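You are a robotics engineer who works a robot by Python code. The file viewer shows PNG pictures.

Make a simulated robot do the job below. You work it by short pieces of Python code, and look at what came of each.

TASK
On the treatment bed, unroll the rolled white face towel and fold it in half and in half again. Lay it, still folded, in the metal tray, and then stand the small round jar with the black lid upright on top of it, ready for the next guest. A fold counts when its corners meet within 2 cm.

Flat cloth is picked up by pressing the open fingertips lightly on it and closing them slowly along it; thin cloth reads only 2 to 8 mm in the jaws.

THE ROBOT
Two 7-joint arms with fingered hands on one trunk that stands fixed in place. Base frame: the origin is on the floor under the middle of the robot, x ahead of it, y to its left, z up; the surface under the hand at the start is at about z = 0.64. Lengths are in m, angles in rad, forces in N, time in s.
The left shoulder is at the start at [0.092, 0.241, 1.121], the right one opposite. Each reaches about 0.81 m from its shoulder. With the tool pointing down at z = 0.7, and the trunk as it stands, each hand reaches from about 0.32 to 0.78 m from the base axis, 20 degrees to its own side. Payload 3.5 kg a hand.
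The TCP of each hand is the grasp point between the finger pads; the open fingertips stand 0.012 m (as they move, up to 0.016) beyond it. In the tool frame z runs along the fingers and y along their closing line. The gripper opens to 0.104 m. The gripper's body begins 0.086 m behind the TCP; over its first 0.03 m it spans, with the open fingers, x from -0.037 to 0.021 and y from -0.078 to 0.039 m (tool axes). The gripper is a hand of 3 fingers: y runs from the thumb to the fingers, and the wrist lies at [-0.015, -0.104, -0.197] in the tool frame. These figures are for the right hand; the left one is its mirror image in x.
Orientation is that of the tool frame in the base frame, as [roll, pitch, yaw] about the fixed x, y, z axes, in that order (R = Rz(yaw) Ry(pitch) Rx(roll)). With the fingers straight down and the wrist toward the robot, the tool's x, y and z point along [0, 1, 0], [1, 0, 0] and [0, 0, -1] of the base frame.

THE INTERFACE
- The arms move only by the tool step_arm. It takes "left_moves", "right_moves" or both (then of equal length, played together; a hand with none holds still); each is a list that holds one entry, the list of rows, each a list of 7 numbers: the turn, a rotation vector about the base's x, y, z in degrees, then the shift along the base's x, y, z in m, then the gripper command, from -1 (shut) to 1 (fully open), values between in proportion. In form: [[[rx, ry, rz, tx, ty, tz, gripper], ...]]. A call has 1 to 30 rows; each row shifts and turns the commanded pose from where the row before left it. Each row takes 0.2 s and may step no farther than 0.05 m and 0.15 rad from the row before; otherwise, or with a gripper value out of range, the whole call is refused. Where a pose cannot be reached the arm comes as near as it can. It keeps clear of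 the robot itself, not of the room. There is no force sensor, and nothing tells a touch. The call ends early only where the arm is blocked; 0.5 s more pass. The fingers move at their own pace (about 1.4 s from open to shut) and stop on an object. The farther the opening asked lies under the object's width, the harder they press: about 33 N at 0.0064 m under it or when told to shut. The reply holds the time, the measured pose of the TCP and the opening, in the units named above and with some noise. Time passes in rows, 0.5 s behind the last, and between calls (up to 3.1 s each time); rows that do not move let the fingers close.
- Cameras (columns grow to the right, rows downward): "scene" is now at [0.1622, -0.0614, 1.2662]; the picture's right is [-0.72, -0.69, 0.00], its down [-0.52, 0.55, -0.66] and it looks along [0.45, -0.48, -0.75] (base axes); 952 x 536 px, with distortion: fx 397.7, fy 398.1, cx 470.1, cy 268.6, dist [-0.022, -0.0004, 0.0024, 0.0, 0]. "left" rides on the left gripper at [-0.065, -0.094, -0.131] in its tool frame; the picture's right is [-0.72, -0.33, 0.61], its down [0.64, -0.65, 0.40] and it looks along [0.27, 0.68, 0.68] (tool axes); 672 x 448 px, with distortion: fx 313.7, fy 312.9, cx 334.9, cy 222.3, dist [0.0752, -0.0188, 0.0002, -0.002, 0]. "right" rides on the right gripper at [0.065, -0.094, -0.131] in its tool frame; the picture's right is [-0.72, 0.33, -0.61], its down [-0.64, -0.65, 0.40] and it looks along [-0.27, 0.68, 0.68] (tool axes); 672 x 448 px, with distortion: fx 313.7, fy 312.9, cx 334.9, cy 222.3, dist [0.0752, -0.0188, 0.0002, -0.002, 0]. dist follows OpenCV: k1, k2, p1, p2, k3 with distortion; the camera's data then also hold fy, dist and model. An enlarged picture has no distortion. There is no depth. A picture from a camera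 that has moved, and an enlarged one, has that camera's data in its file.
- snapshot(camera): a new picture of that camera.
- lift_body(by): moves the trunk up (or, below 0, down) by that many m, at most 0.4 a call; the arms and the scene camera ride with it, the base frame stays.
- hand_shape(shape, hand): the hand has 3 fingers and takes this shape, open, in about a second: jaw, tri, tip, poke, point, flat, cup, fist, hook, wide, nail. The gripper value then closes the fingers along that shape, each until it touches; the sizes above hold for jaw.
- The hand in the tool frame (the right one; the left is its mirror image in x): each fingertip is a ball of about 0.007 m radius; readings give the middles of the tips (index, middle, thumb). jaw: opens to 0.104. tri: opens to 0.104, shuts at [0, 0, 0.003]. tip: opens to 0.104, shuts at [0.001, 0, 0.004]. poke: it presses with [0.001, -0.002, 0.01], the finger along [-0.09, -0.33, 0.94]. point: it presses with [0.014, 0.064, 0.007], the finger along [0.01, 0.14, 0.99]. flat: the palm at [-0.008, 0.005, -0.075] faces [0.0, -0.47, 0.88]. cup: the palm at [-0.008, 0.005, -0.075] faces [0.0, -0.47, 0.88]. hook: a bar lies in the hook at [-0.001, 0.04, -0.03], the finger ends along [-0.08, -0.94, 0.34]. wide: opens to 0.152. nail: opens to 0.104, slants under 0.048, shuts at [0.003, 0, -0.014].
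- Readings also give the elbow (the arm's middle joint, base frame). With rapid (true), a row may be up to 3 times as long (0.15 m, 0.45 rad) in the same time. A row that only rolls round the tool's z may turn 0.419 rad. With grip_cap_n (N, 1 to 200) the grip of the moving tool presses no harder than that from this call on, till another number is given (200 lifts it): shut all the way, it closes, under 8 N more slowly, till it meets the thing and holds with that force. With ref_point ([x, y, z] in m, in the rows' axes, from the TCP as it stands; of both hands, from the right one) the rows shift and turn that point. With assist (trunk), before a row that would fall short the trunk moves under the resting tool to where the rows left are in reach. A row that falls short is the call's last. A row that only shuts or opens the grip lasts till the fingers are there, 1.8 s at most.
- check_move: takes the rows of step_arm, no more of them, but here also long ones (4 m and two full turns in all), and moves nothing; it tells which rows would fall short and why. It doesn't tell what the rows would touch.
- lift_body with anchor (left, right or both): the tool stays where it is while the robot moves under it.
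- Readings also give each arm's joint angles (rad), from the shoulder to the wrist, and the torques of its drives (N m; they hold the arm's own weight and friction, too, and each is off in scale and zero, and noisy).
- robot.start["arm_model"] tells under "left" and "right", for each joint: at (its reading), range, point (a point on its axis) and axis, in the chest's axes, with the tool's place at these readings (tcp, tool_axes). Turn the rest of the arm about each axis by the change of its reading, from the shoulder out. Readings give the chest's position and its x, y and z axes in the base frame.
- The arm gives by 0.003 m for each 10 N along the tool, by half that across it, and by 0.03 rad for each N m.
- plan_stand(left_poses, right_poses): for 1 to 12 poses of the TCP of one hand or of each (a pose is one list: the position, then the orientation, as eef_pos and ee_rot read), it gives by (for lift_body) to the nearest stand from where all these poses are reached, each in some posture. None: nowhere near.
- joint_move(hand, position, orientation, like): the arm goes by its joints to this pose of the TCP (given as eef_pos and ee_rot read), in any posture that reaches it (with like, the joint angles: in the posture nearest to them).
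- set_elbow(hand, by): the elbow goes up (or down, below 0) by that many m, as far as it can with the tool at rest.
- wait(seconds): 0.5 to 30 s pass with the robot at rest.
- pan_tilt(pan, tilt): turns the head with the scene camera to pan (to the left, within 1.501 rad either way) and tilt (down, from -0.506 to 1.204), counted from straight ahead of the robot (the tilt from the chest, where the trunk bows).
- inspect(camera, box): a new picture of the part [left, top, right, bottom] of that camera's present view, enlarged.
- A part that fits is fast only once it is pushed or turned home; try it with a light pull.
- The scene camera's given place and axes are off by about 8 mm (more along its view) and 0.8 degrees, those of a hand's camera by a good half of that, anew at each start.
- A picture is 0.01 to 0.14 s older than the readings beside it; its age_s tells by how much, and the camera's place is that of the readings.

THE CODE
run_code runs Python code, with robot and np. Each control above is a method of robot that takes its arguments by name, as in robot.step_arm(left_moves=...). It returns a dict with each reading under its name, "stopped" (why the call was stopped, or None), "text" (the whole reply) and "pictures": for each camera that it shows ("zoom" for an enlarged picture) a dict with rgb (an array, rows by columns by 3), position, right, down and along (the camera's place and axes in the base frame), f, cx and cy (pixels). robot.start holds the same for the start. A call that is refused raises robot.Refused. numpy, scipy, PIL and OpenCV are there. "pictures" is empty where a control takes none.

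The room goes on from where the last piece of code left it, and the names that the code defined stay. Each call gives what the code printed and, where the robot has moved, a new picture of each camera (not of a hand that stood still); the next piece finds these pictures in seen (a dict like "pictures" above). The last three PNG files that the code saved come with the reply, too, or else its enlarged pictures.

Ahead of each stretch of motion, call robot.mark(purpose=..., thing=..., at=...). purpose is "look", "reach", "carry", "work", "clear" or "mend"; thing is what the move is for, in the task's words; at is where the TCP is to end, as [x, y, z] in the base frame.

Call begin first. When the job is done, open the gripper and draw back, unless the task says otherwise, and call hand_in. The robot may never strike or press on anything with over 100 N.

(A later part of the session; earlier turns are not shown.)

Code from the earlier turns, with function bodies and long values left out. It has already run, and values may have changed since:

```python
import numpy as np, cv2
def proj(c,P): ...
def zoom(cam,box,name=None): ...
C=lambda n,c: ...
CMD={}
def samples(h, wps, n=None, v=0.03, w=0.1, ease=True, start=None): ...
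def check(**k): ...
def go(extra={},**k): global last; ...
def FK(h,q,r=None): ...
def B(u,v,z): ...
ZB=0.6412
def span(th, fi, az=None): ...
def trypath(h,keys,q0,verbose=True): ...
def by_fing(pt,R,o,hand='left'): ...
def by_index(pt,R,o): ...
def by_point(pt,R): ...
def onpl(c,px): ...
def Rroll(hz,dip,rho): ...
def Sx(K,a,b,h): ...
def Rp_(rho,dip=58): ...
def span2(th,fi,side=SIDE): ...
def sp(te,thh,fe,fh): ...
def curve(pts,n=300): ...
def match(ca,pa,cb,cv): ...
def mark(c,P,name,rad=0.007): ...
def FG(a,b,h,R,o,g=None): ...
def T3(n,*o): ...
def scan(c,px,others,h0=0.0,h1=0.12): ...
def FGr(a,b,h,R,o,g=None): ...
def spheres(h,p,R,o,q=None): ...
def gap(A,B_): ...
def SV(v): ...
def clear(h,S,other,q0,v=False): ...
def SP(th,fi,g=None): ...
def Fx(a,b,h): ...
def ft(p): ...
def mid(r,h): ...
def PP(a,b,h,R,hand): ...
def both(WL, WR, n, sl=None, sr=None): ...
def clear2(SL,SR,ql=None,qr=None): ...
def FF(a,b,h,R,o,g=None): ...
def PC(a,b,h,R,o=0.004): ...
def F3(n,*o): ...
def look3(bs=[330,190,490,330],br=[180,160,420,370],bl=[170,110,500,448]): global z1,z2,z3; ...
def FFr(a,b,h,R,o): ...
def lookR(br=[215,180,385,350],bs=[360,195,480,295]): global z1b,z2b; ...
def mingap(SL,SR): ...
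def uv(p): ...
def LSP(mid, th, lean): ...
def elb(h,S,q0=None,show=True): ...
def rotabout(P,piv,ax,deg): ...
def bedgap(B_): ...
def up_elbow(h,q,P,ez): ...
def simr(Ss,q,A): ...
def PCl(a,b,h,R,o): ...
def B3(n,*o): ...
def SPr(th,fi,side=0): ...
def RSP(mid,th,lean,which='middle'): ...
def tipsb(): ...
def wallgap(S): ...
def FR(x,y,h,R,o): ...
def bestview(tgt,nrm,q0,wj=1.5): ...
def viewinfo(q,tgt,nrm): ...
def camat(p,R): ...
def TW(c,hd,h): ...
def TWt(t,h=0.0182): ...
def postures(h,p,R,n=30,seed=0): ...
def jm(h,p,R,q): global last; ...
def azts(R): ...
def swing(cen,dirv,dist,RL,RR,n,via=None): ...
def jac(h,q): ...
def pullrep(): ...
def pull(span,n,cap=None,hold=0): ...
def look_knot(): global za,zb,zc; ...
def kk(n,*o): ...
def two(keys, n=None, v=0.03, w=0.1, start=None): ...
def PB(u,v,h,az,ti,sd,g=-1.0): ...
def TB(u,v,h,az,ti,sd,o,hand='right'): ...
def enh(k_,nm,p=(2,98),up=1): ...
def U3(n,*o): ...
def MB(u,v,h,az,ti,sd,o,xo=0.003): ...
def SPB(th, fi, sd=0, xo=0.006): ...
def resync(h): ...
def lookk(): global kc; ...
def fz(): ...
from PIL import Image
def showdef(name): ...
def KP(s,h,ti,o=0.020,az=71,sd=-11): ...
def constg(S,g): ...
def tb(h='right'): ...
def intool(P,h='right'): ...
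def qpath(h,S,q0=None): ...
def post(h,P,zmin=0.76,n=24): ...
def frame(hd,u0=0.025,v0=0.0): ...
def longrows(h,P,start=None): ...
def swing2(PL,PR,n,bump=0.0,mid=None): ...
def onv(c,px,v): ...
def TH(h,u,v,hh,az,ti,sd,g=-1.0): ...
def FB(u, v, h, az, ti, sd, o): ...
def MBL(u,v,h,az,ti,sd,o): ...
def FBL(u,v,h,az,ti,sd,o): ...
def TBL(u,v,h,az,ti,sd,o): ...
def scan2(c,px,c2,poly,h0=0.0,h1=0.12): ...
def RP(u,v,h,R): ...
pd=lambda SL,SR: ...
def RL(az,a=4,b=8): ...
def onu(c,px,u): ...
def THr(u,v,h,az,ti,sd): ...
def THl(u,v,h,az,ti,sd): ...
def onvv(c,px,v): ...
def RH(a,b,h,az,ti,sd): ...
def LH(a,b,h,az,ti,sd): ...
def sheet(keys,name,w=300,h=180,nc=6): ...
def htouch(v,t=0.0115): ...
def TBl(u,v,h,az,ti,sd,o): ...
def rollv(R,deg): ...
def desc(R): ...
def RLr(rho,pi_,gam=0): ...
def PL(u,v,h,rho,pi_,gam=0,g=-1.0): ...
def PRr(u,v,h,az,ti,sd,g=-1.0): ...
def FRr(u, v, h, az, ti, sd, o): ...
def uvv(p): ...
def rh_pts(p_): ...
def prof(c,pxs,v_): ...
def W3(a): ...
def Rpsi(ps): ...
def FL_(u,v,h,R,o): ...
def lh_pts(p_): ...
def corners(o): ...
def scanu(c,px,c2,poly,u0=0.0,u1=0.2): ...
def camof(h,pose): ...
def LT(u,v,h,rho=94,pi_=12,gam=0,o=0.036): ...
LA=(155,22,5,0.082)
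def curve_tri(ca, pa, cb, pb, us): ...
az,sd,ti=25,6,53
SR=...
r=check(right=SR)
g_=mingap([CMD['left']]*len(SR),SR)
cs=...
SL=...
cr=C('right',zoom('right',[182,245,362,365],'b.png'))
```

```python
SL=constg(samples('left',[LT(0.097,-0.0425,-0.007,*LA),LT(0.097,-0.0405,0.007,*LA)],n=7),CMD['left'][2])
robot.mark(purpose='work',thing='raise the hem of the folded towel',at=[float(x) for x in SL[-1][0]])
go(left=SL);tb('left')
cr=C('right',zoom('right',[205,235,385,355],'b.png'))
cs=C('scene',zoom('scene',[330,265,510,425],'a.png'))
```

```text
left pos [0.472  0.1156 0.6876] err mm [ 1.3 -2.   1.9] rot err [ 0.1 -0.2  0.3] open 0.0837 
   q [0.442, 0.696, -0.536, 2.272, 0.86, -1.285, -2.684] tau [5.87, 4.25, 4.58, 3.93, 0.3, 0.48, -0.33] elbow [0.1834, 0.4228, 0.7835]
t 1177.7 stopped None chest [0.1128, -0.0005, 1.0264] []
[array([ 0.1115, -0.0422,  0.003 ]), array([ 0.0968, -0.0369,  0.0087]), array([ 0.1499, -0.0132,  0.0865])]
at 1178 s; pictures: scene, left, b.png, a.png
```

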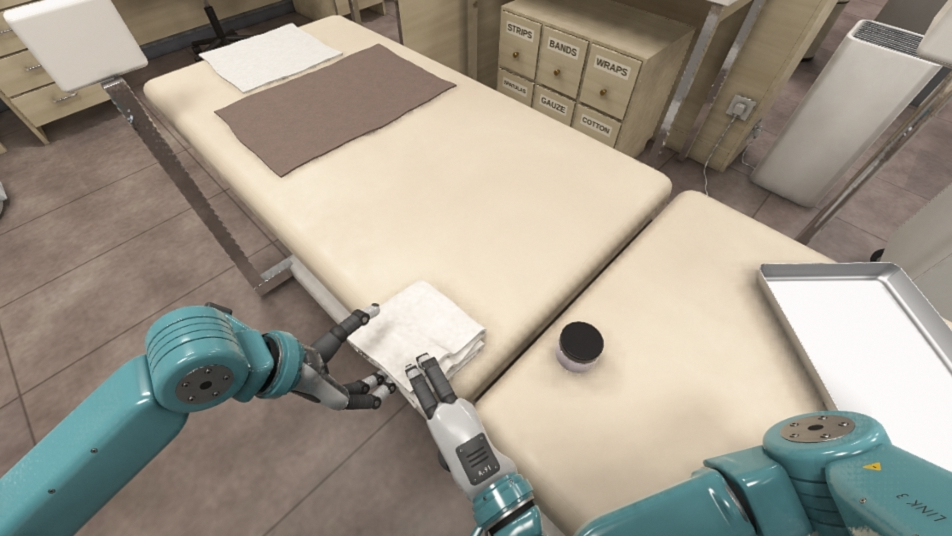

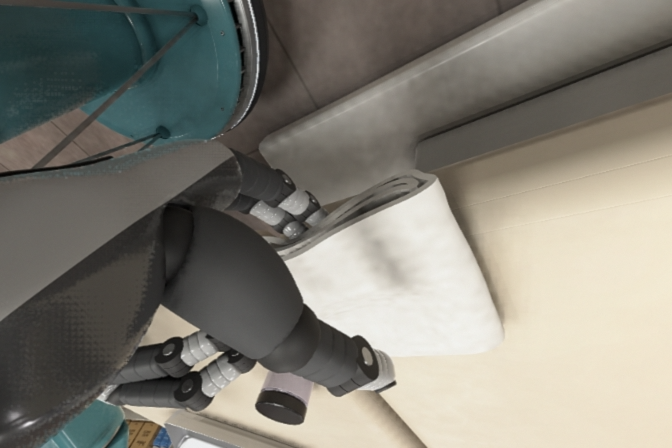

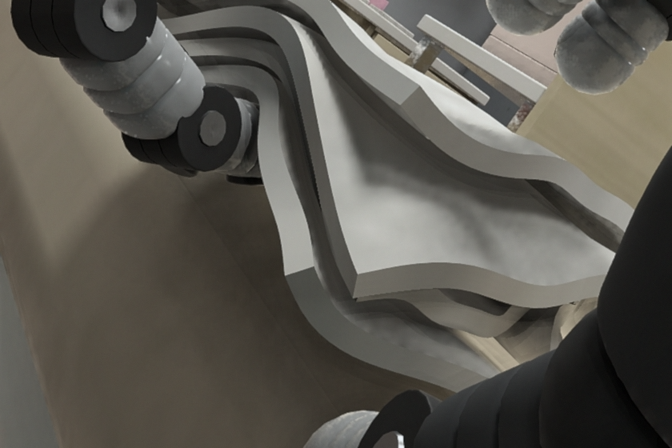

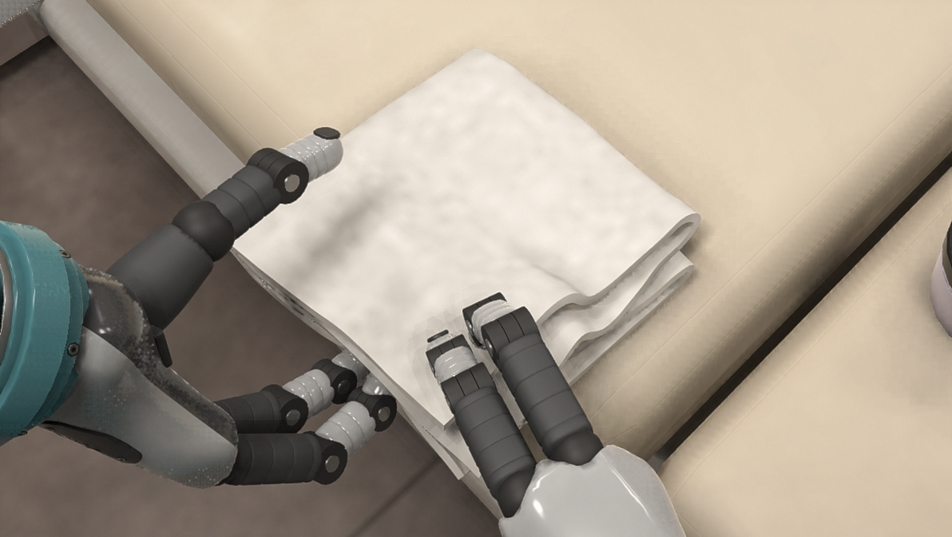

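```python
cs2=C('scene',zoom('scene',[392,375,442,420],'a.png'))
cr2=C('right',zoom('right',[262,245,362,345],'b.png'))
```

```text
at 1178 s; pictures: a.png, b.png
```

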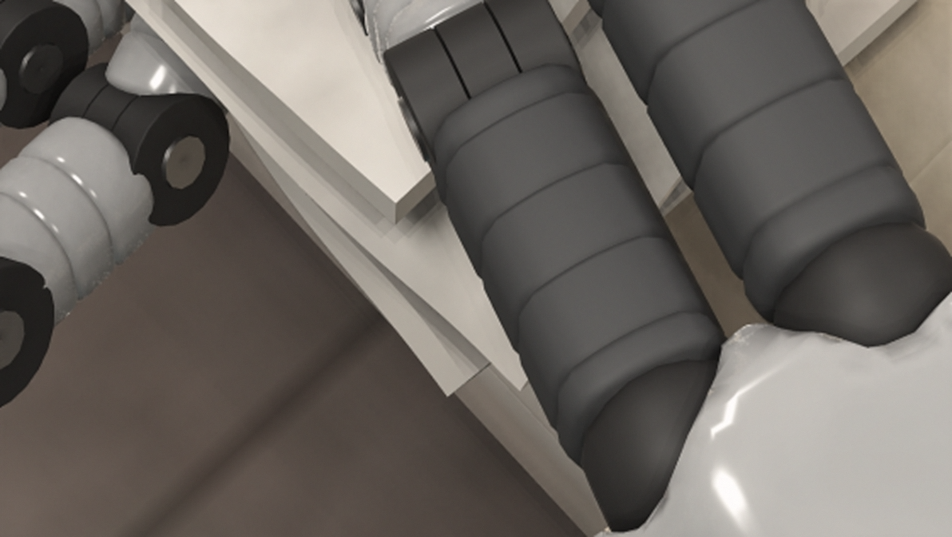

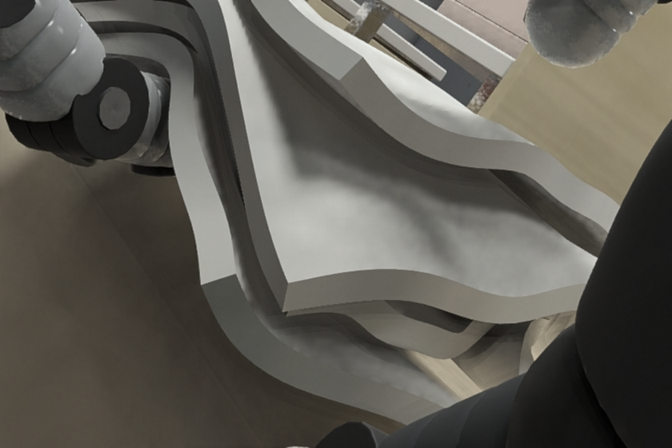

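```python
U3('K1 top',(cr2,(362,58)),(cs2,(396,204)));U3('K1 bot',(cr2,(339,81)),(cs2,(396,224)))
U3('K2 top',(cr2,(235,275)),(cs2,(488,366)));U3('K2 bot',(cr2,(201,286)),(cs2,(449,396)))
U3('K3 top',(cr2,(288,283)),(cs2,(527,380)));U3('K3 bot',(cr2,(283,311)),(cs2,(520,391)))
for px in ((201,286),(222,330),(250,360),(300,388),(360,410),(390,425)):
    print(px,uv(onu(cr2,px,0.047)).round(4))
```

```text
K1 top [ 0.0539 -0.0427  0.0371] [0.0001, 0.0001]
K1 bot [ 0.0538 -0.0435  0.033 ] [0.0, 0.0]
K2 top [ 0.0447 -0.0438  0.0069] [0.0011, 0.0011]
K2 bot [ 0.0456 -0.0476  0.0038] [0.0, 0.0]
K3 top [ 0.0389 -0.0419  0.0105] [0.0004, 0.0004]
K3 bot [ 0.0386 -0.0418  0.0077] [0.0009, 0.0009]
(201, 286) [ 0.047  -0.0466  0.0035]
(222, 330) [ 0.047  -0.0403  0.0001]
(250, 360) [ 0.047  -0.0341 -0.0015]
(300, 388) [ 0.047  -0.0249 -0.0017]
(360, 410) [ 0.047  -0.0144 -0.0006]
(390, 425) [ 0.047  -0.0084 -0.0005]
at 1178 s; pictures: none, as the robot has not moved
```

```python
SR=samples('right',[TB(0.038,-0.034,-0.0105,25,57,6,0.075),TB(0.058,-0.0285,-0.009,25,58,6,0.076),TB(0.069,-0.0250,-0.005,25,58,6,0.076)],n=11)
SL=constg(samples('left',[LT(0.098,-0.0380,0.015,*LA)],n=5),CMD['left'][2]);SL=SL+[SL[-1]]*(len(SR)-len(SL))
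r=check(left=SL,right=SR);g_=mingap(SL,SR)
Q,er,ez=qpath('right',SR);pts=FK('right',Q[-1])[2];print(Q[-1].round(2),ez,uv(pts[5]).round(3))
P=rh_pts(SR[-1]);print(P[20:27].round(4)); print('bed gap',(np.hypot(P[20:30,1]-0.005,P[20:30,2]+0.03)-0.03-P[20:30,3]).round(4))
if 'every row' in r['text'] and g_>0.008:
    robot.mark(purpose='reach',thing='four-ply corner of the folded towel',at=[float(x) for x in SR[-1][0]])
    go(left=SL,right=SR);tb();tb('left')
    cr=C('right',zoom('right',[200,230,440,390],'b.png'))
    cs=C('scene',zoom('scene',[330,265,510,425],'a.png'))
```

```text
every row is in reach
left fingertips at the last pose, as now bent (base frame): [[0.455, 0.113, 0.651], [0.447, 0.099, 0.657], [0.503, 0.12, 0.735]]
right fingertips at the last pose, as now bent (base frame): [[0.473, 0.094, 0.709], [0.482, 0.08, 0.708], [0.435, 0.07, 0.637]]
gap 0.024 jar 0.115
[ 1.    0.31 -1.91  1.8  -1.17 -1.3   1.92] 0.7803217753159968 [-0.13  -0.063  0.049]
[[ 0.069  -0.025  -0.005   0.007 ]
 [ 0.0575 -0.0283 -0.0052  0.0085]
 [ 0.0461 -0.0316 -0.0055  0.01  ]
 [ 0.0461 -0.0316 -0.0055  0.01  ]
 [ 0.0318 -0.0355 -0.0028  0.0115]
 [ 0.0175 -0.0394 -0.0001  0.013 ]
 [ 0.0175 -0.0394 -0.0001  0.014 ]]
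bed gap [0.0021 0.003  0.004  0.004  0.0073 0.0105 0.0095 0.022  0.0367 0.0526]
left pos [0.4753 0.1178 0.6945] err mm [2.1 1.2 0.8] rot err [ 0.  -0.2  0.2] open 0.0837 
   q [0.464, 0.693, -0.534, 2.278, 0.873, -1.306, -2.672] tau [5.67, 3.93, 4.48, 3.81, 0.23, 0.55, -0.35] elbow [0.1899, 0.4228, 0.7846]
right pos [0.4536 0.078  0.6756] err mm [-0.8 -0.7 -0.3] rot err [ 0.1 -0.  -0.2] open 0.0757 
   q [0.993, 0.307, -1.908, 1.789, -1.182, -1.307, 1.923] tau [8.13, -1.84, 4.0, 3.67, -0.92, -0.21, 0.12] elbow [0.3084, -0.3059, 0.7868]
t 1180.4 stopped None chest [0.1127, -0.0005, 1.0266] []
[array([ 0.1149, -0.0134,  0.0709]), array([0.11  , 0.0032, 0.0693]), array([ 0.0682, -0.0249, -0.0062])]
[array([ 0.1154, -0.0413,  0.0099]), array([ 0.1007, -0.0361,  0.0156]), array([ 0.1538, -0.0124,  0.0934])]
at 1180 s; pictures: scene, right, left, b.png, a.png
```

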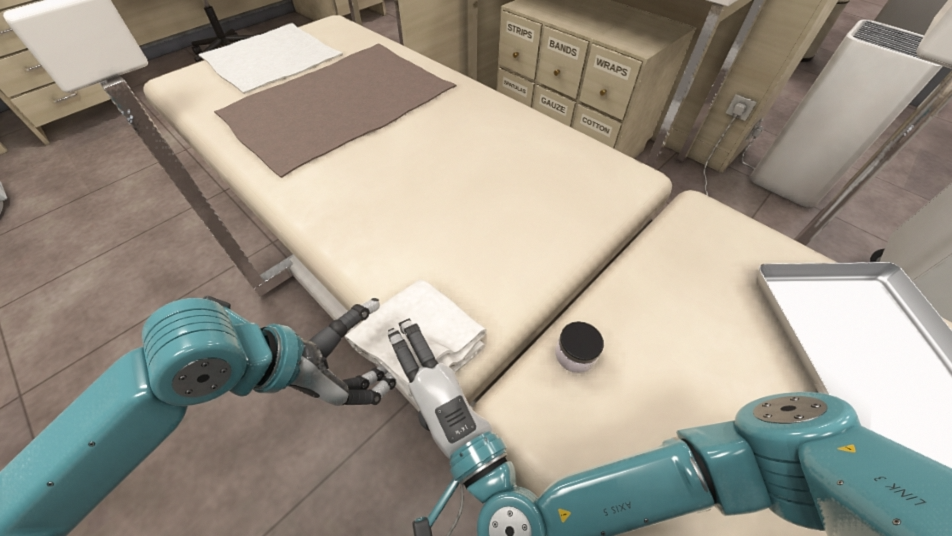

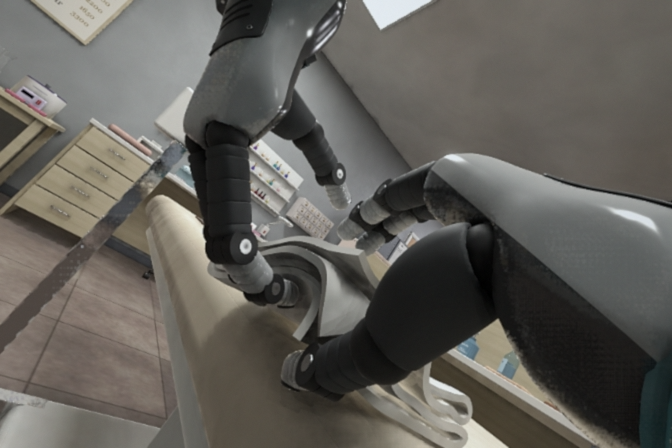

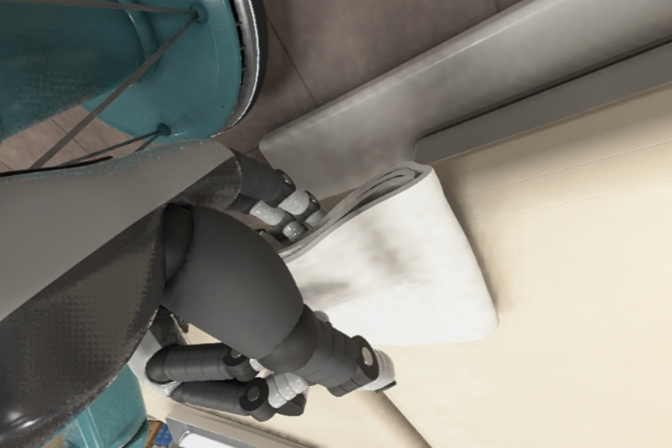

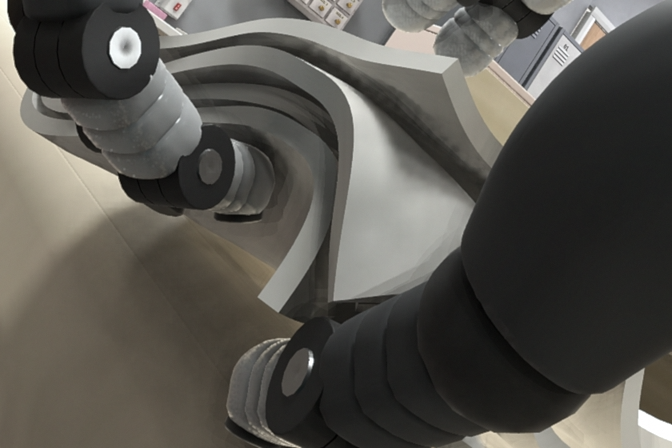

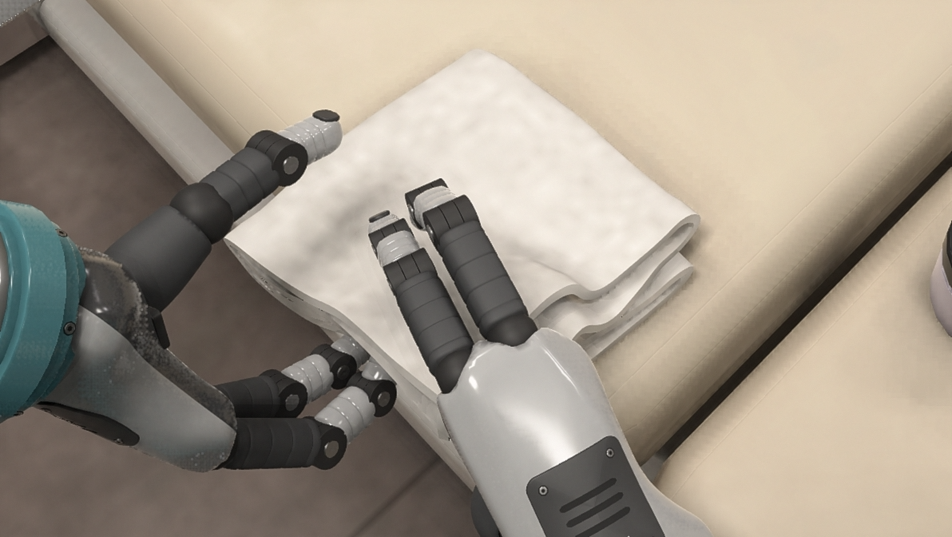

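```python
cs2=C('scene',zoom('scene',[385,365,435,410],'a.png'))
print(uv(np.array(cr['position'])).round(3))
U3('K2',(cr,(260,297)),(cs,(446,440)))
for k,px,us in (('K2',(270,305),(0.046,0.052,0.058)),('K3',(334,302),(0.039,0.045,0.051)),('K1',(450,63),(0.052,0.058))):
    print(k,[uv(onu(cr,px,u)).round(4).tolist() for u in us])
print(proj(cr,B(0.0682,-0.0249,ZB-0.0062)),proj(cr,B(0.1007,-0.0361,ZB+0.0156)))
cr2=C('right',zoom('right',[275,275,375,365],'b.png'))
```

```text
[-0.051 -0.13   0.028]
K2 [ 0.0605 -0.0419  0.0069] [0.0008, 0.0008]
K2 [[0.046, -0.052, 0.0095], [0.052, -0.0473, 0.0083], [0.058, -0.0425, 0.0072]]
K3 [[0.039, -0.0492, 0.0149], [0.045, -0.0439, 0.0141], [0.051, -0.0385, 0.0132]]
K1 [[0.052, -0.0446, 0.0516], [0.058, -0.0396, 0.053]]
[[268.1768 387.7356]] [[221.3636 176.2111]]
at 1180 s; pictures: a.png, b.png
```

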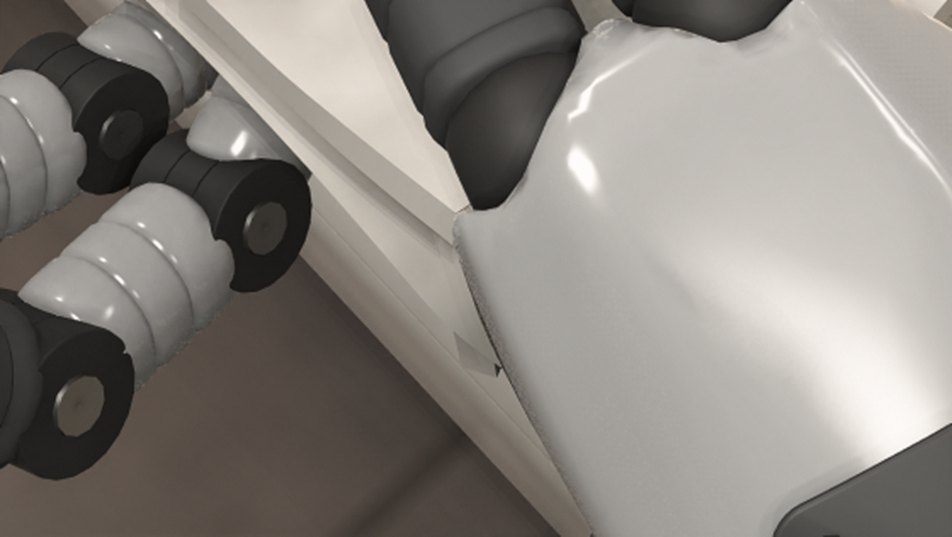

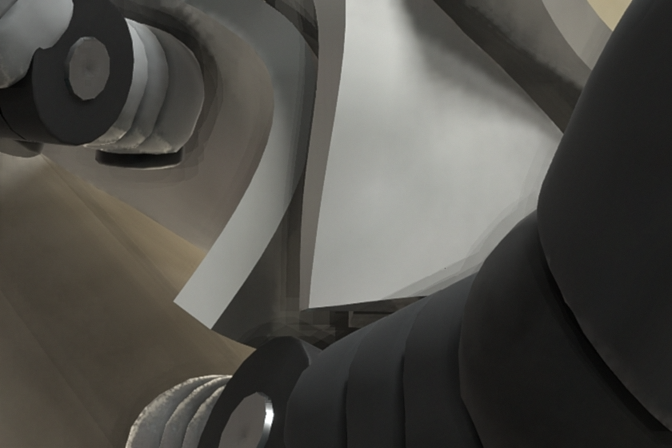

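```python
im=cs2['rgb'].astype(float);im=np.clip((im-70)*1.9,0,255).astype(np.uint8).copy()
for u in (0.046,0.052,0.058,0.064):
    for px,col in (((174,301),(255,0,0)),((211,328),(0,200,0)),((310,308),(0,0,255))):
        q=proj(cs2,onu(cr2,px,u))[0];cv2.circle(im,(int(q[0]),int(q[1])),4,col,-1);cv2.putText(im,'%d'%(u*1000),(int(q[0])+5,int(q[1])),0,0.45,col,1)
Image.fromarray(im).save('a.png')
cl=C('left',zoom('left',[235,200,335,280],'b.png'))
```

```text
at 1180 s; pictures: a.png, b.png
```

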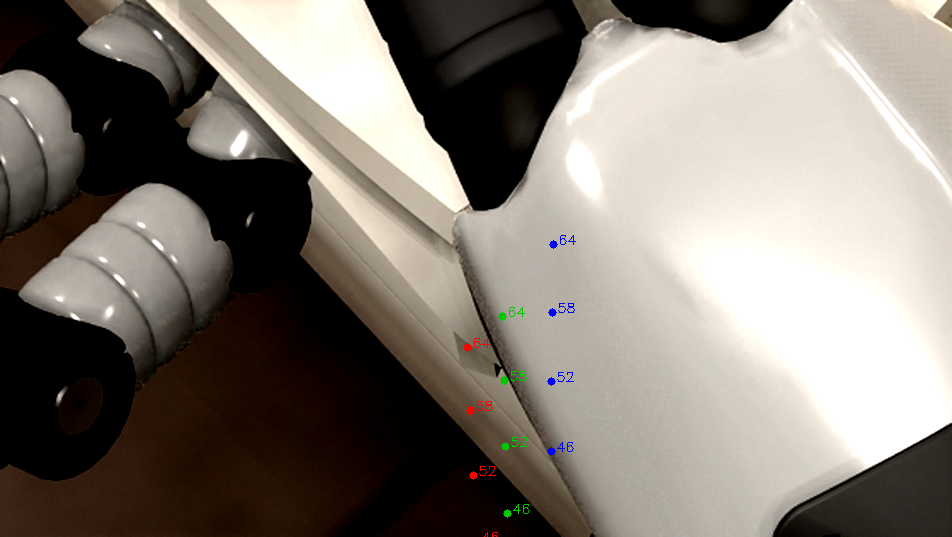

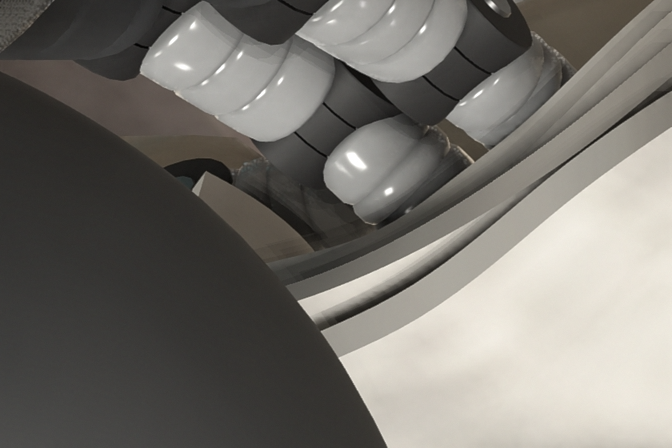

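```python
U3('K2 bot',(cr2,(174,301)),(cl,(206,172)))
U3('K2 bot3',(cr2,(174,301)),(cl,(206,172)),(cs2,(463,362)))
for px in ((230,186),(270,212),(315,248)):
    print(px,[uv(onvv(cl,px,v)).round(4).tolist() for v in (-0.03,-0.02,-0.01)])
```

```text
K2 bot [ 0.0606 -0.0431  0.0069] [0.0, 0.0]
K2 bot3 [ 0.0618 -0.0427  0.0073] [0.0007, 0.001, 0.0011]
(230, 186) [[0.0456, -0.03, -0.0091], [0.0288, -0.02, -0.0253], [0.012, -0.01, -0.0415]]
(270, 212) [[0.0585, -0.03, 0.0007], [0.0429, -0.02, -0.0145], [0.0273, -0.01, -0.0298]]
(315, 248) [[0.0721, -0.03, 0.0121], [0.0578, -0.02, -0.002], [0.0435, -0.01, -0.0162]]
at 1180 s; pictures: none, as the robot has not moved
```

```python
SR=constg(samples('right',[TB(0.061,-0.0290,-0.0105,25,58,6,0.076),TB(0.062,-0.0335,-0.019,25,58.5,6,0.076),TB(0.071,-0.0325,-0.018,25,59,6,0.076)],n=9),CMD['right'][2])
r=check(right=SR);g_=mingap([CMD['left']]*len(SR),SR)
Q,er,ez=qpath('right',SR);pts=FK('right',Q[-1])[2];print(ez,uv(pts[5]).round(3))
if 'every row' in r['text'] and g_>0.008:
    robot.mark(purpose='mend',thing='four-ply corner of the folded towel',at=[float(x) for x in SR[-1][0]])
    go(right=SR);tb()
    cr=C('right',zoom('right',[200,220,440,380],'b.png'))
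    cl=C('left',zoom('left',[235,200,335,280],'c.png'))
    cs2=C('scene',zoom('scene',[385,365,435,410],'a.png'))
```

```text
every row is in reach
right fingertips at the last pose, as now bent (base frame): [[0.469, 0.101, 0.7], [0.478, 0.086, 0.699], [0.43, 0.076, 0.622]]
gap 0.025 jar 0.115
0.7777692588792773 [-0.129 -0.071  0.033]
right pos [0.4488 0.0852 0.6622] err mm [-1.   0.1 -1.1] rot err [ 0.1 -0.1 -0.4] open 0.0757 
   q [0.974, 0.269, -1.93, 1.716, -1.222, -1.328, 1.969] tau [7.18, -2.69, 3.86, 3.47, -0.88, -0.24, 0.12] elbow [0.3025, -0.2969, 0.7758]
t 1182.6 stopped None chest [0.1127, -0.0005, 1.0265] []
[array([ 0.1161, -0.0221,  0.058 ]), array([ 0.1111, -0.0054,  0.0564]), array([ 0.0708, -0.0331, -0.02  ])]
at 1183 s; pictures: scene, right, b.png, c.png, a.png
```

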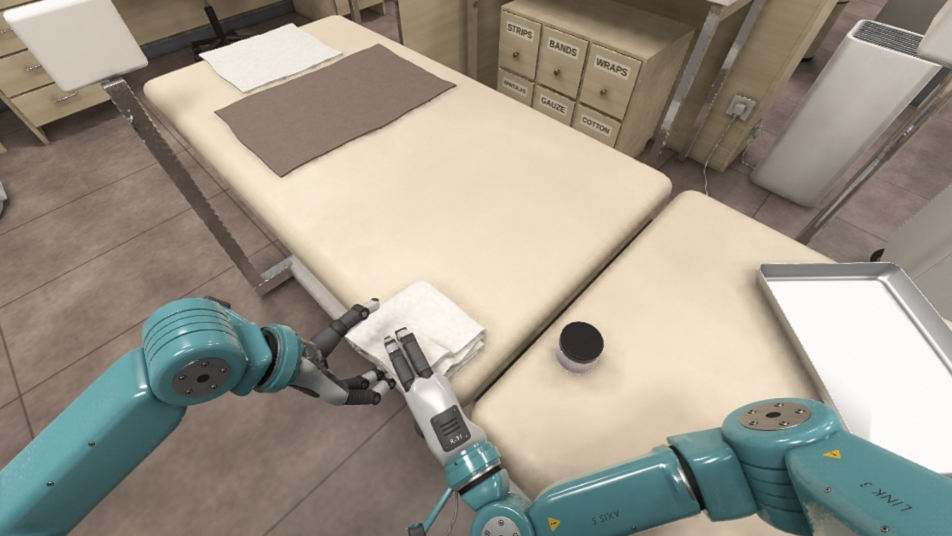

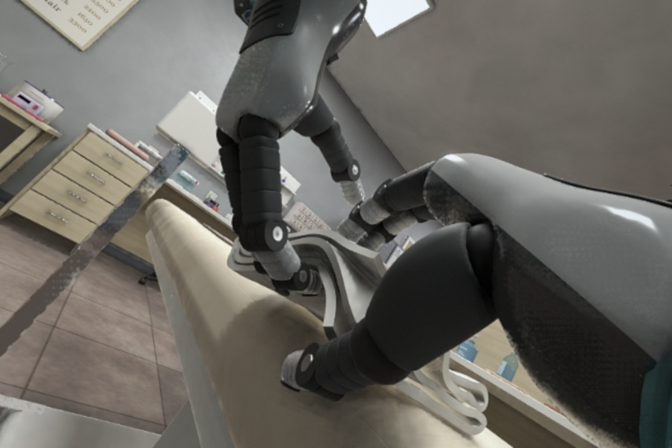

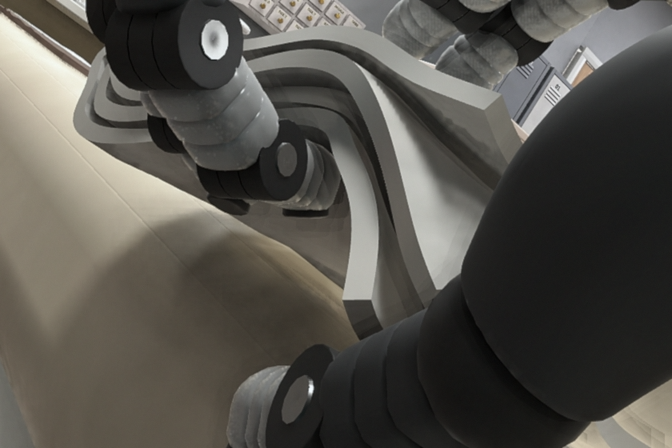

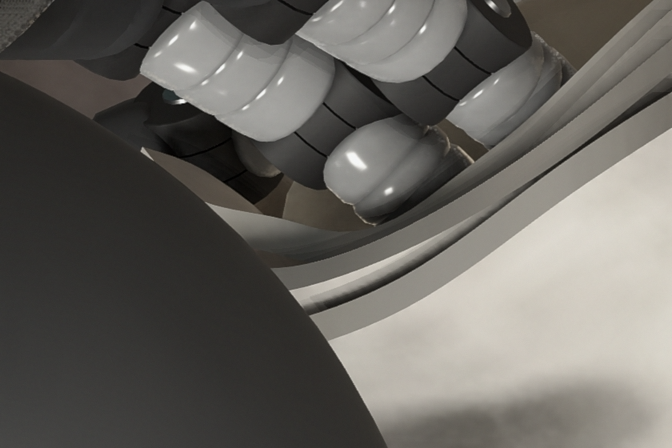

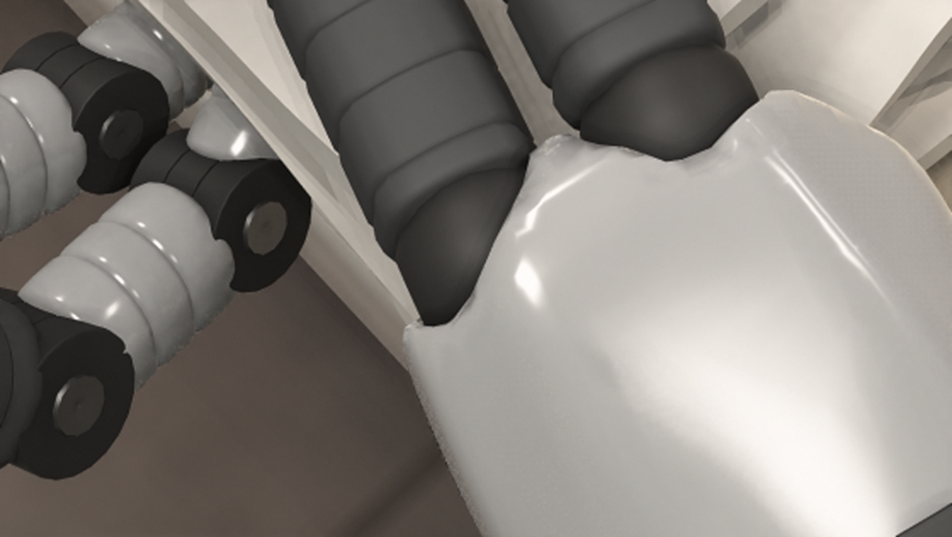

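```python
U3('K2 bot',(cr,(343,300)),(cl,(142,147)))
for px in ((143,148),(190,163),(230,188),(262,213)):
    print(px,[uv(onu(cl,px,u)).round(4).tolist() for u in (0.048,0.052)])
for k,px,us in (('K3',(433,305),(0.039,0.045)),('K1',(495,100),(0.052,0.058))):
    print(k,[uv(onu(cr,px,u)).round(4).tolist() for u in us])
```

```text
K2 bot [ 0.053  -0.0494  0.0045] [0.0009, 0.0009]
(143, 148) [[0.048, -0.0463, 0.0009], [0.052, -0.0483, 0.0046]]
(190, 163) [[0.048, -0.0389, -0.0038], [0.052, -0.0411, -0.0]]
(230, 188) [[0.048, -0.0312, -0.0065], [0.052, -0.0336, -0.0026]]
(262, 213) [[0.048, -0.0244, -0.008], [0.052, -0.0269, -0.0041]]
K3 [[0.039, -0.0487, 0.0106], [0.045, -0.0425, 0.0106]]
K1 [[0.052, -0.0474, 0.0412], [0.058, -0.0419, 0.043]]
at 1183 s; pictures: none, as the robot has not moved
```

```python
SR=samples('right',[TB(0.073,-0.0288,-0.010,25,59,6,0.076),TB(0.073,-0.0262,0.001,25,59,6,0.074),TB(0.073,-0.0235,0.013,25,59,6,0.060)],n=9)
SL=[CMD['left']]*5+constg(samples('left',[LT(0.100,-0.0440,0.000,*LA),LT(0.102,-0.050,-0.014,*LA),LT(0.112,-0.085,-0.012,148,22,5,0.082)],n=10),CMD['left'][2])
SR=SR+[SR[-1]]*(len(SL)-len(SR))
r=check(left=SL,right=SR);g_=mingap(SL,SR)
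if 'every row' in r['text'] and g_>0.008:
    robot.mark(purpose='reach',thing='four-ply corner of the folded towel',at=[float(x) for x in SR[-1][0]])
    go(left=SL,right=SR);tb();tb('left')
    cr=C('right',zoom('right',[200,220,440,380],'b.png'))
    cs=C('scene',zoom('scene',[330,265,510,425],'a.png'))
```

```text
every row is in reach
left fingertips at the last pose, as now bent (base frame): [[0.43, 0.155, 0.622], [0.423, 0.142, 0.63], [0.483, 0.171, 0.702]]
right fingertips at the last pose, as now bent (base frame): [[0.474, 0.095, 0.724], [0.482, 0.08, 0.723], [0.434, 0.07, 0.647]]
gap 0.016 jar 0.113
left pos [0.4517 0.1627 0.6646] err mm [ 0.9 -1.   1.6] rot err [0.1 0.1 0.4] open 0.0837 
   q [0.246, 0.838, -0.384, 2.238, 1.061, -1.107, -2.787] tau [4.07, 5.74, 4.82, 3.53, 0.39, 0.57, -0.3] elbow [0.1431, 0.4561, 0.8105]
right pos [0.4532 0.0781 0.6868] err mm [-0.7 -0.4 -0.7] rot err [ 0.1 -0.1 -0.3] open 0.0601 
   q [1.002, 0.316, -1.904, 1.822, -1.19, -1.316, 1.906] tau [7.19, -2.88, 4.13, 3.69, -0.83, -0.27, 0.06] elbow [0.3134, -0.3082, 0.7886]
t 1185.8 stopped None chest [0.1126, -0.0005, 1.0265] []
[array([ 0.1099, -0.0153,  0.076 ]), array([0.1057, 0.001 , 0.0747]), array([ 0.0722, -0.0241,  0.0109])]
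[array([ 0.1258, -0.0883, -0.0179]), array([ 0.1121, -0.0825, -0.0105]), array([ 0.1749, -0.062 ,  0.0607])]
at 1186 s; pictures: scene, right, left, b.png, a.png
```

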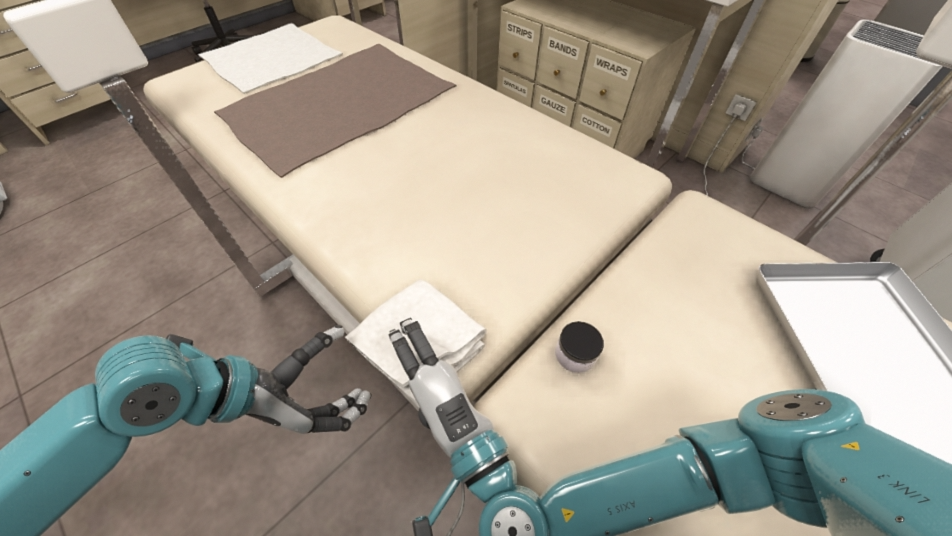

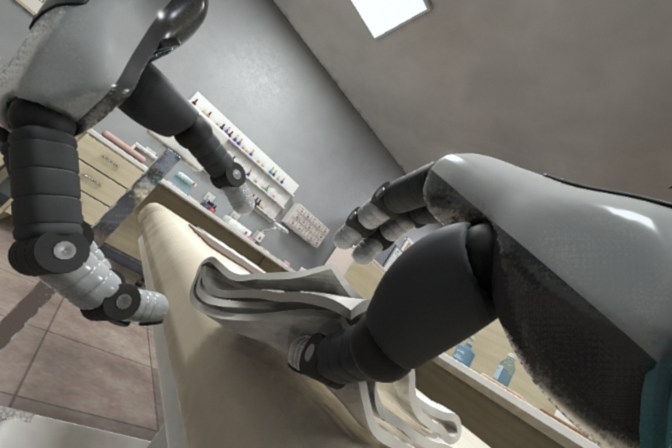

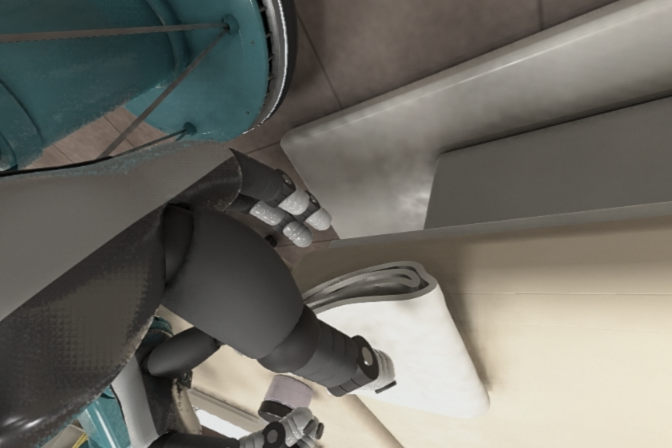

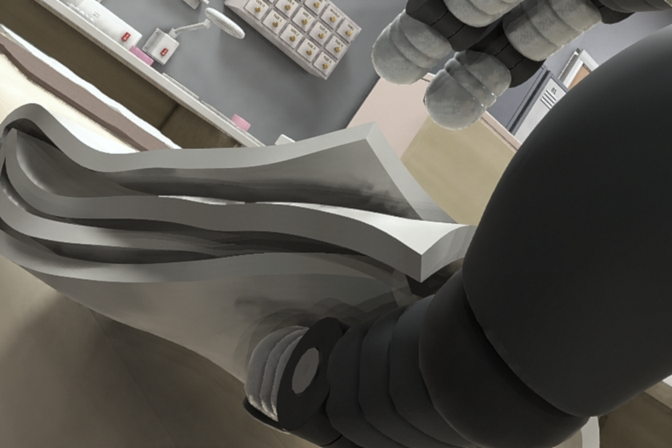

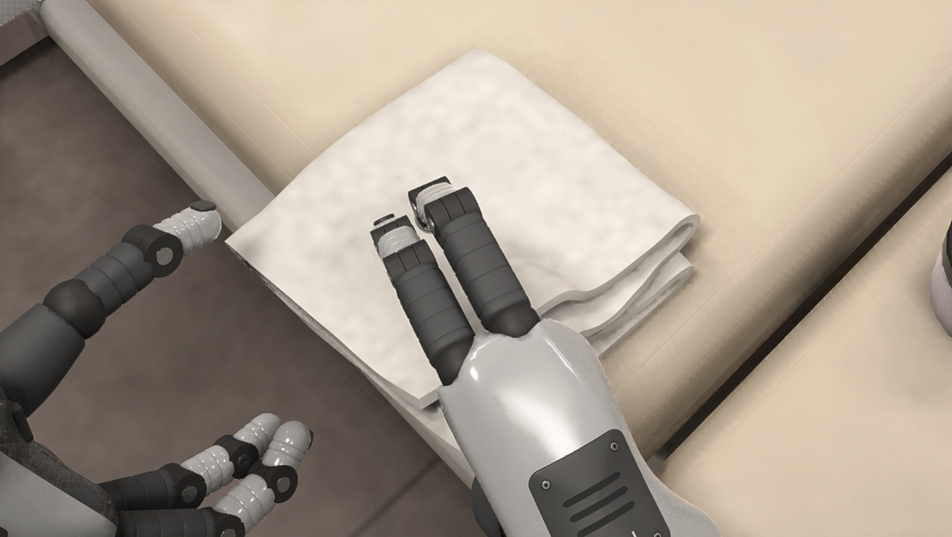

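```python
cs2=C('scene',zoom('scene',[385,365,435,410],'a.png'))
cr2=C('right',zoom('right',[290,255,390,345],'b.png'))
U3('K1',(cr,(373,124)),(cs,(420,399)))
for k,px,us in (('K3',(421,268),(0.039,0.045,0.05)),('K2',(408,278),(0.046,0.052,0.058))):
    print(k,[uv(onu(cr,px,u)).round(4).tolist() for u in us])
```

```text
K1 [ 0.0623 -0.0448  0.052 ] [0.0, 0.0]
K3 [[0.039, -0.0418, 0.0376], [0.045, -0.036, 0.0378], [0.05, -0.0311, 0.0379]]
K2 [[0.046, -0.0361, 0.0356], [0.052, -0.0304, 0.0356], [0.058, -0.0246, 0.0356]]
at 1186 s; pictures: a.png, b.png
```

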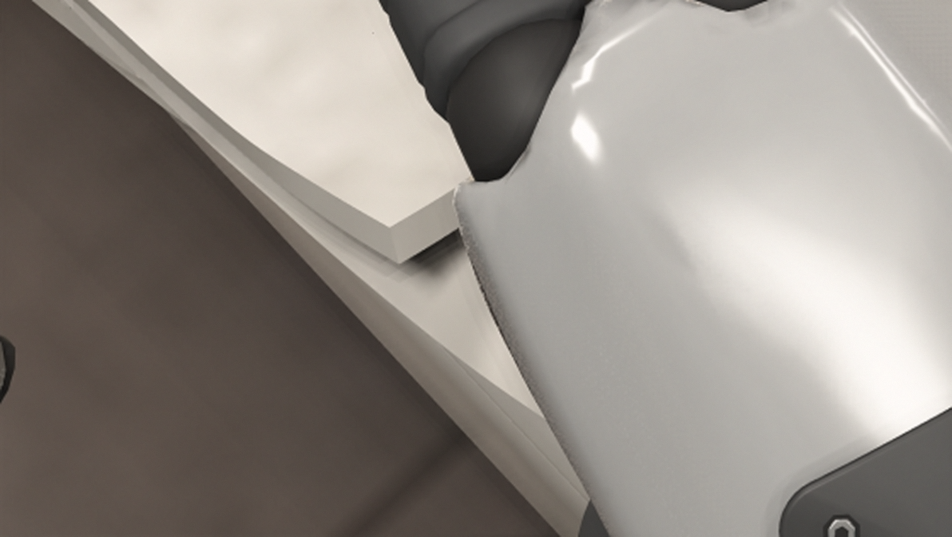

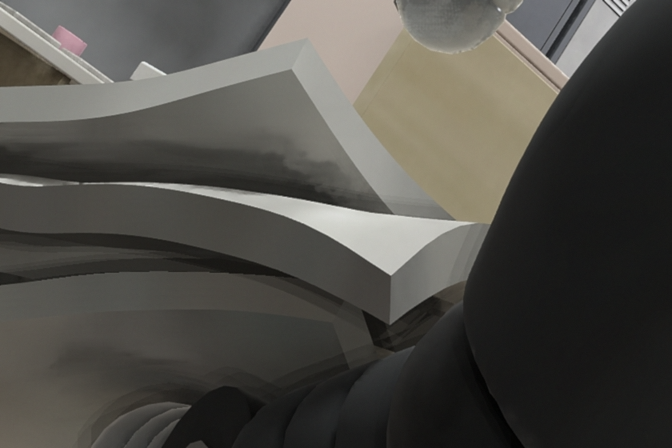

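```python
P1=TB(0.0735,-0.0232,0.018,25,59,6,0.018)
SR=samples('right',[P1],n=8)
SR+=[(P1[0],P1[1],-1.0)]*2
robot.mark(purpose='reach',thing='four-ply corner of the folded towel',at=[float(x) for x in P1[0]])
go(right=SR,extra=dict(grip_cap_n=8));tb()
cr=C('right',zoom('right',[200,220,440,380],'b.png'))
cs=C('scene',zoom('scene',[330,265,510,425],'a.png'))
```

```text
right pos [0.4434 0.0737 0.6738] err mm [-1.3 -0.4 -0.7] rot err [ 0.1 -0.1 -0.4] open 0.0183 
   q [0.974, 0.319, -1.918, 1.796, -1.229, -1.325, 1.93] tau [7.36, -2.39, 3.81, 3.99, -0.85, -0.28, 0.06] elbow [0.3054, -0.3097, 0.777]
t 1188.5 stopped None chest [0.1128, -0.0005, 1.0265] []
[array([ 0.0871, -0.0247,  0.0417]), array([ 0.0835, -0.0078,  0.0432]), array([ 0.0723, -0.0239,  0.0219])]
at 1189 s; pictures: scene, right, b.png, a.png
```

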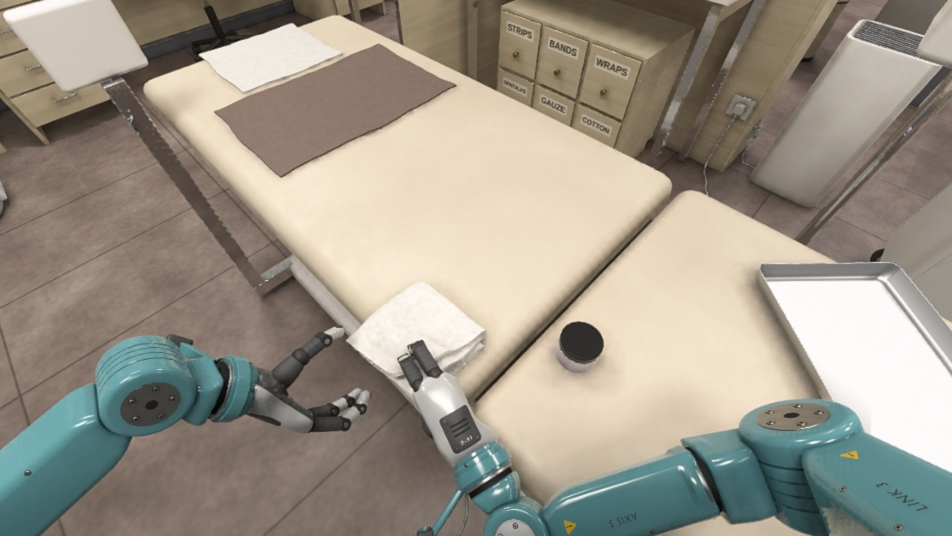

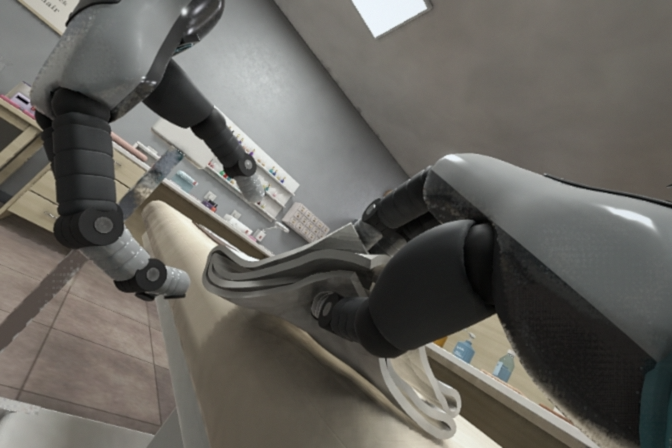

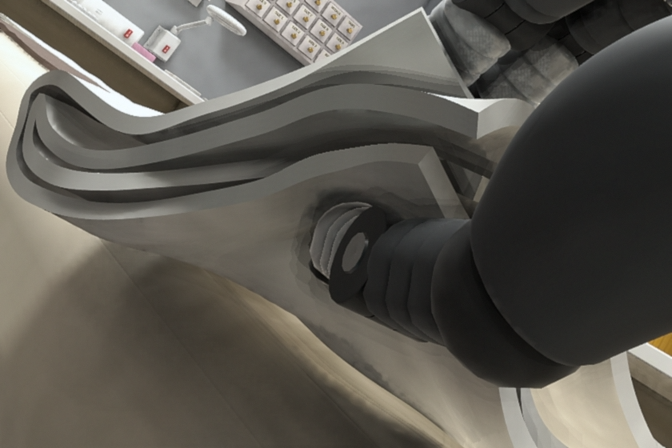

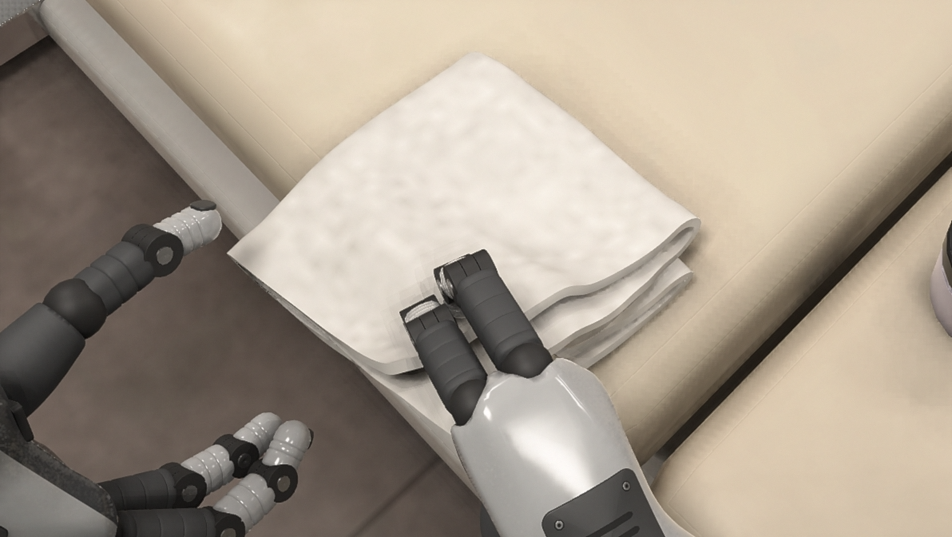

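```python
U3('K1',(cr,(427,9)),(cs,(388,361)))
for k,px,us in (('K3',(477,112),(0.039,0.045,0.05)),('K2',(432,146),(0.046,0.052,0.058))):
    print(k,[uv(onu(cr,px,u)).round(4).tolist() for u in us])
cs2=C('scene',zoom('scene',[380,345,440,405],'a.png'))
cr2=C('right',zoom('right',[300,205,410,315],'b.png'))
r=robot.snapshot(camera='left');print(r.get('right_opening'),r.get('right_fingertips'));Image.fromarray(r['pictures']['left']['rgb']).save('c.png')
```

```text
K1 [ 0.0733 -0.043   0.0673] [0.0037, 0.0037]
K3 [[0.039, -0.0446, 0.0504], [0.045, -0.0393, 0.052], [0.05, -0.0348, 0.0533]]
K2 [[0.046, -0.0424, 0.0433], [0.052, -0.0372, 0.0443], [0.058, -0.0321, 0.0454]]
None None
at 1189 s; pictures: a.png, b.png, c.png
```

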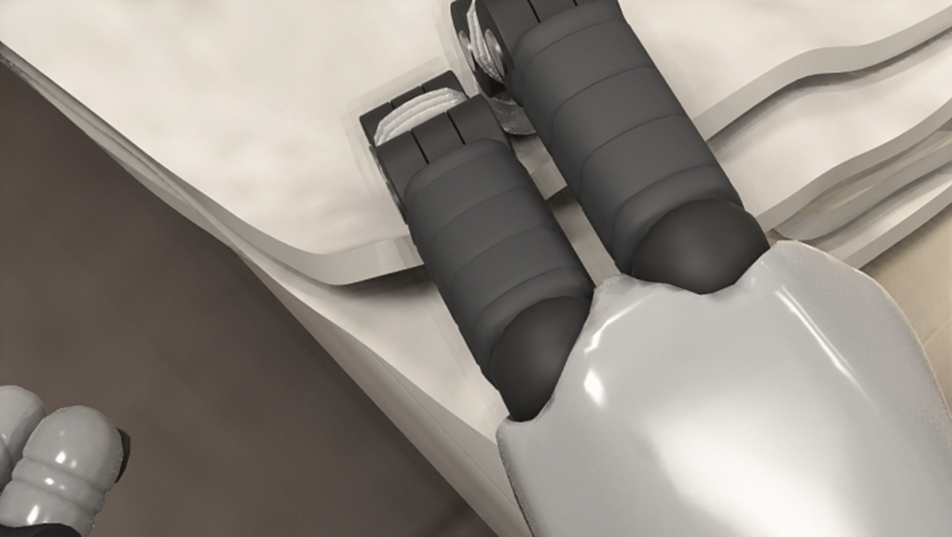

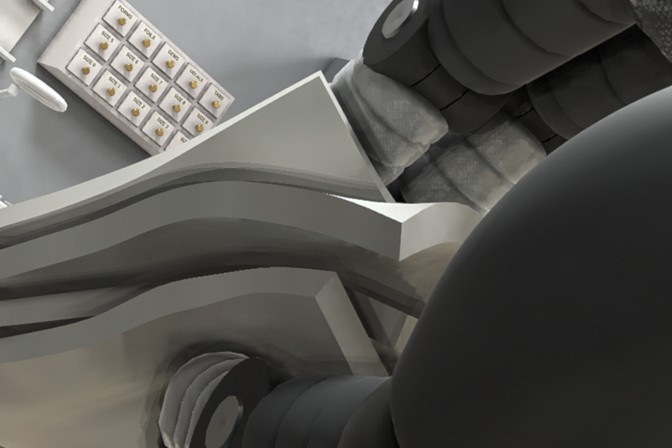

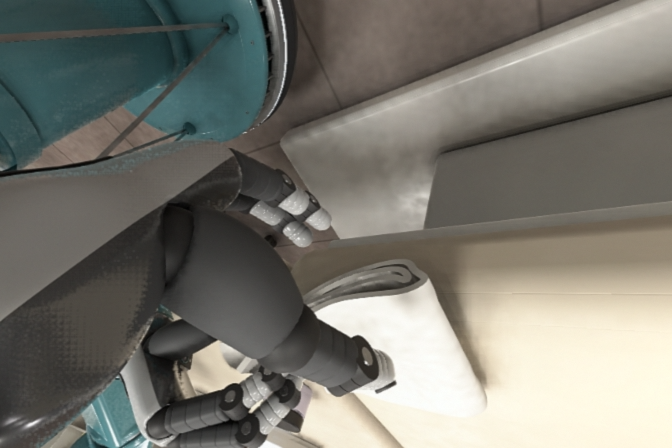

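```python
last=robot.wait(seconds=0.5);print(last['right_opening'],last['right_fingertips']);tb()
cs2=C('scene',zoom('scene',[380,345,440,405],'a.png'))
cr2=C('right',zoom('right',[300,205,410,315],'b.png'))
```

```text
0.0154 [[0.0054, 0.0122, 0.0032], [-0.0115, 0.014, 0.003], [0.001, -0.0116, 0.0015]]
[array([ 0.0875, -0.0237,  0.0417]), array([ 0.0835, -0.0072,  0.0425]), array([ 0.0735, -0.0243,  0.0219])]
at 1189 s; pictures: scene, a.png, b.png
```

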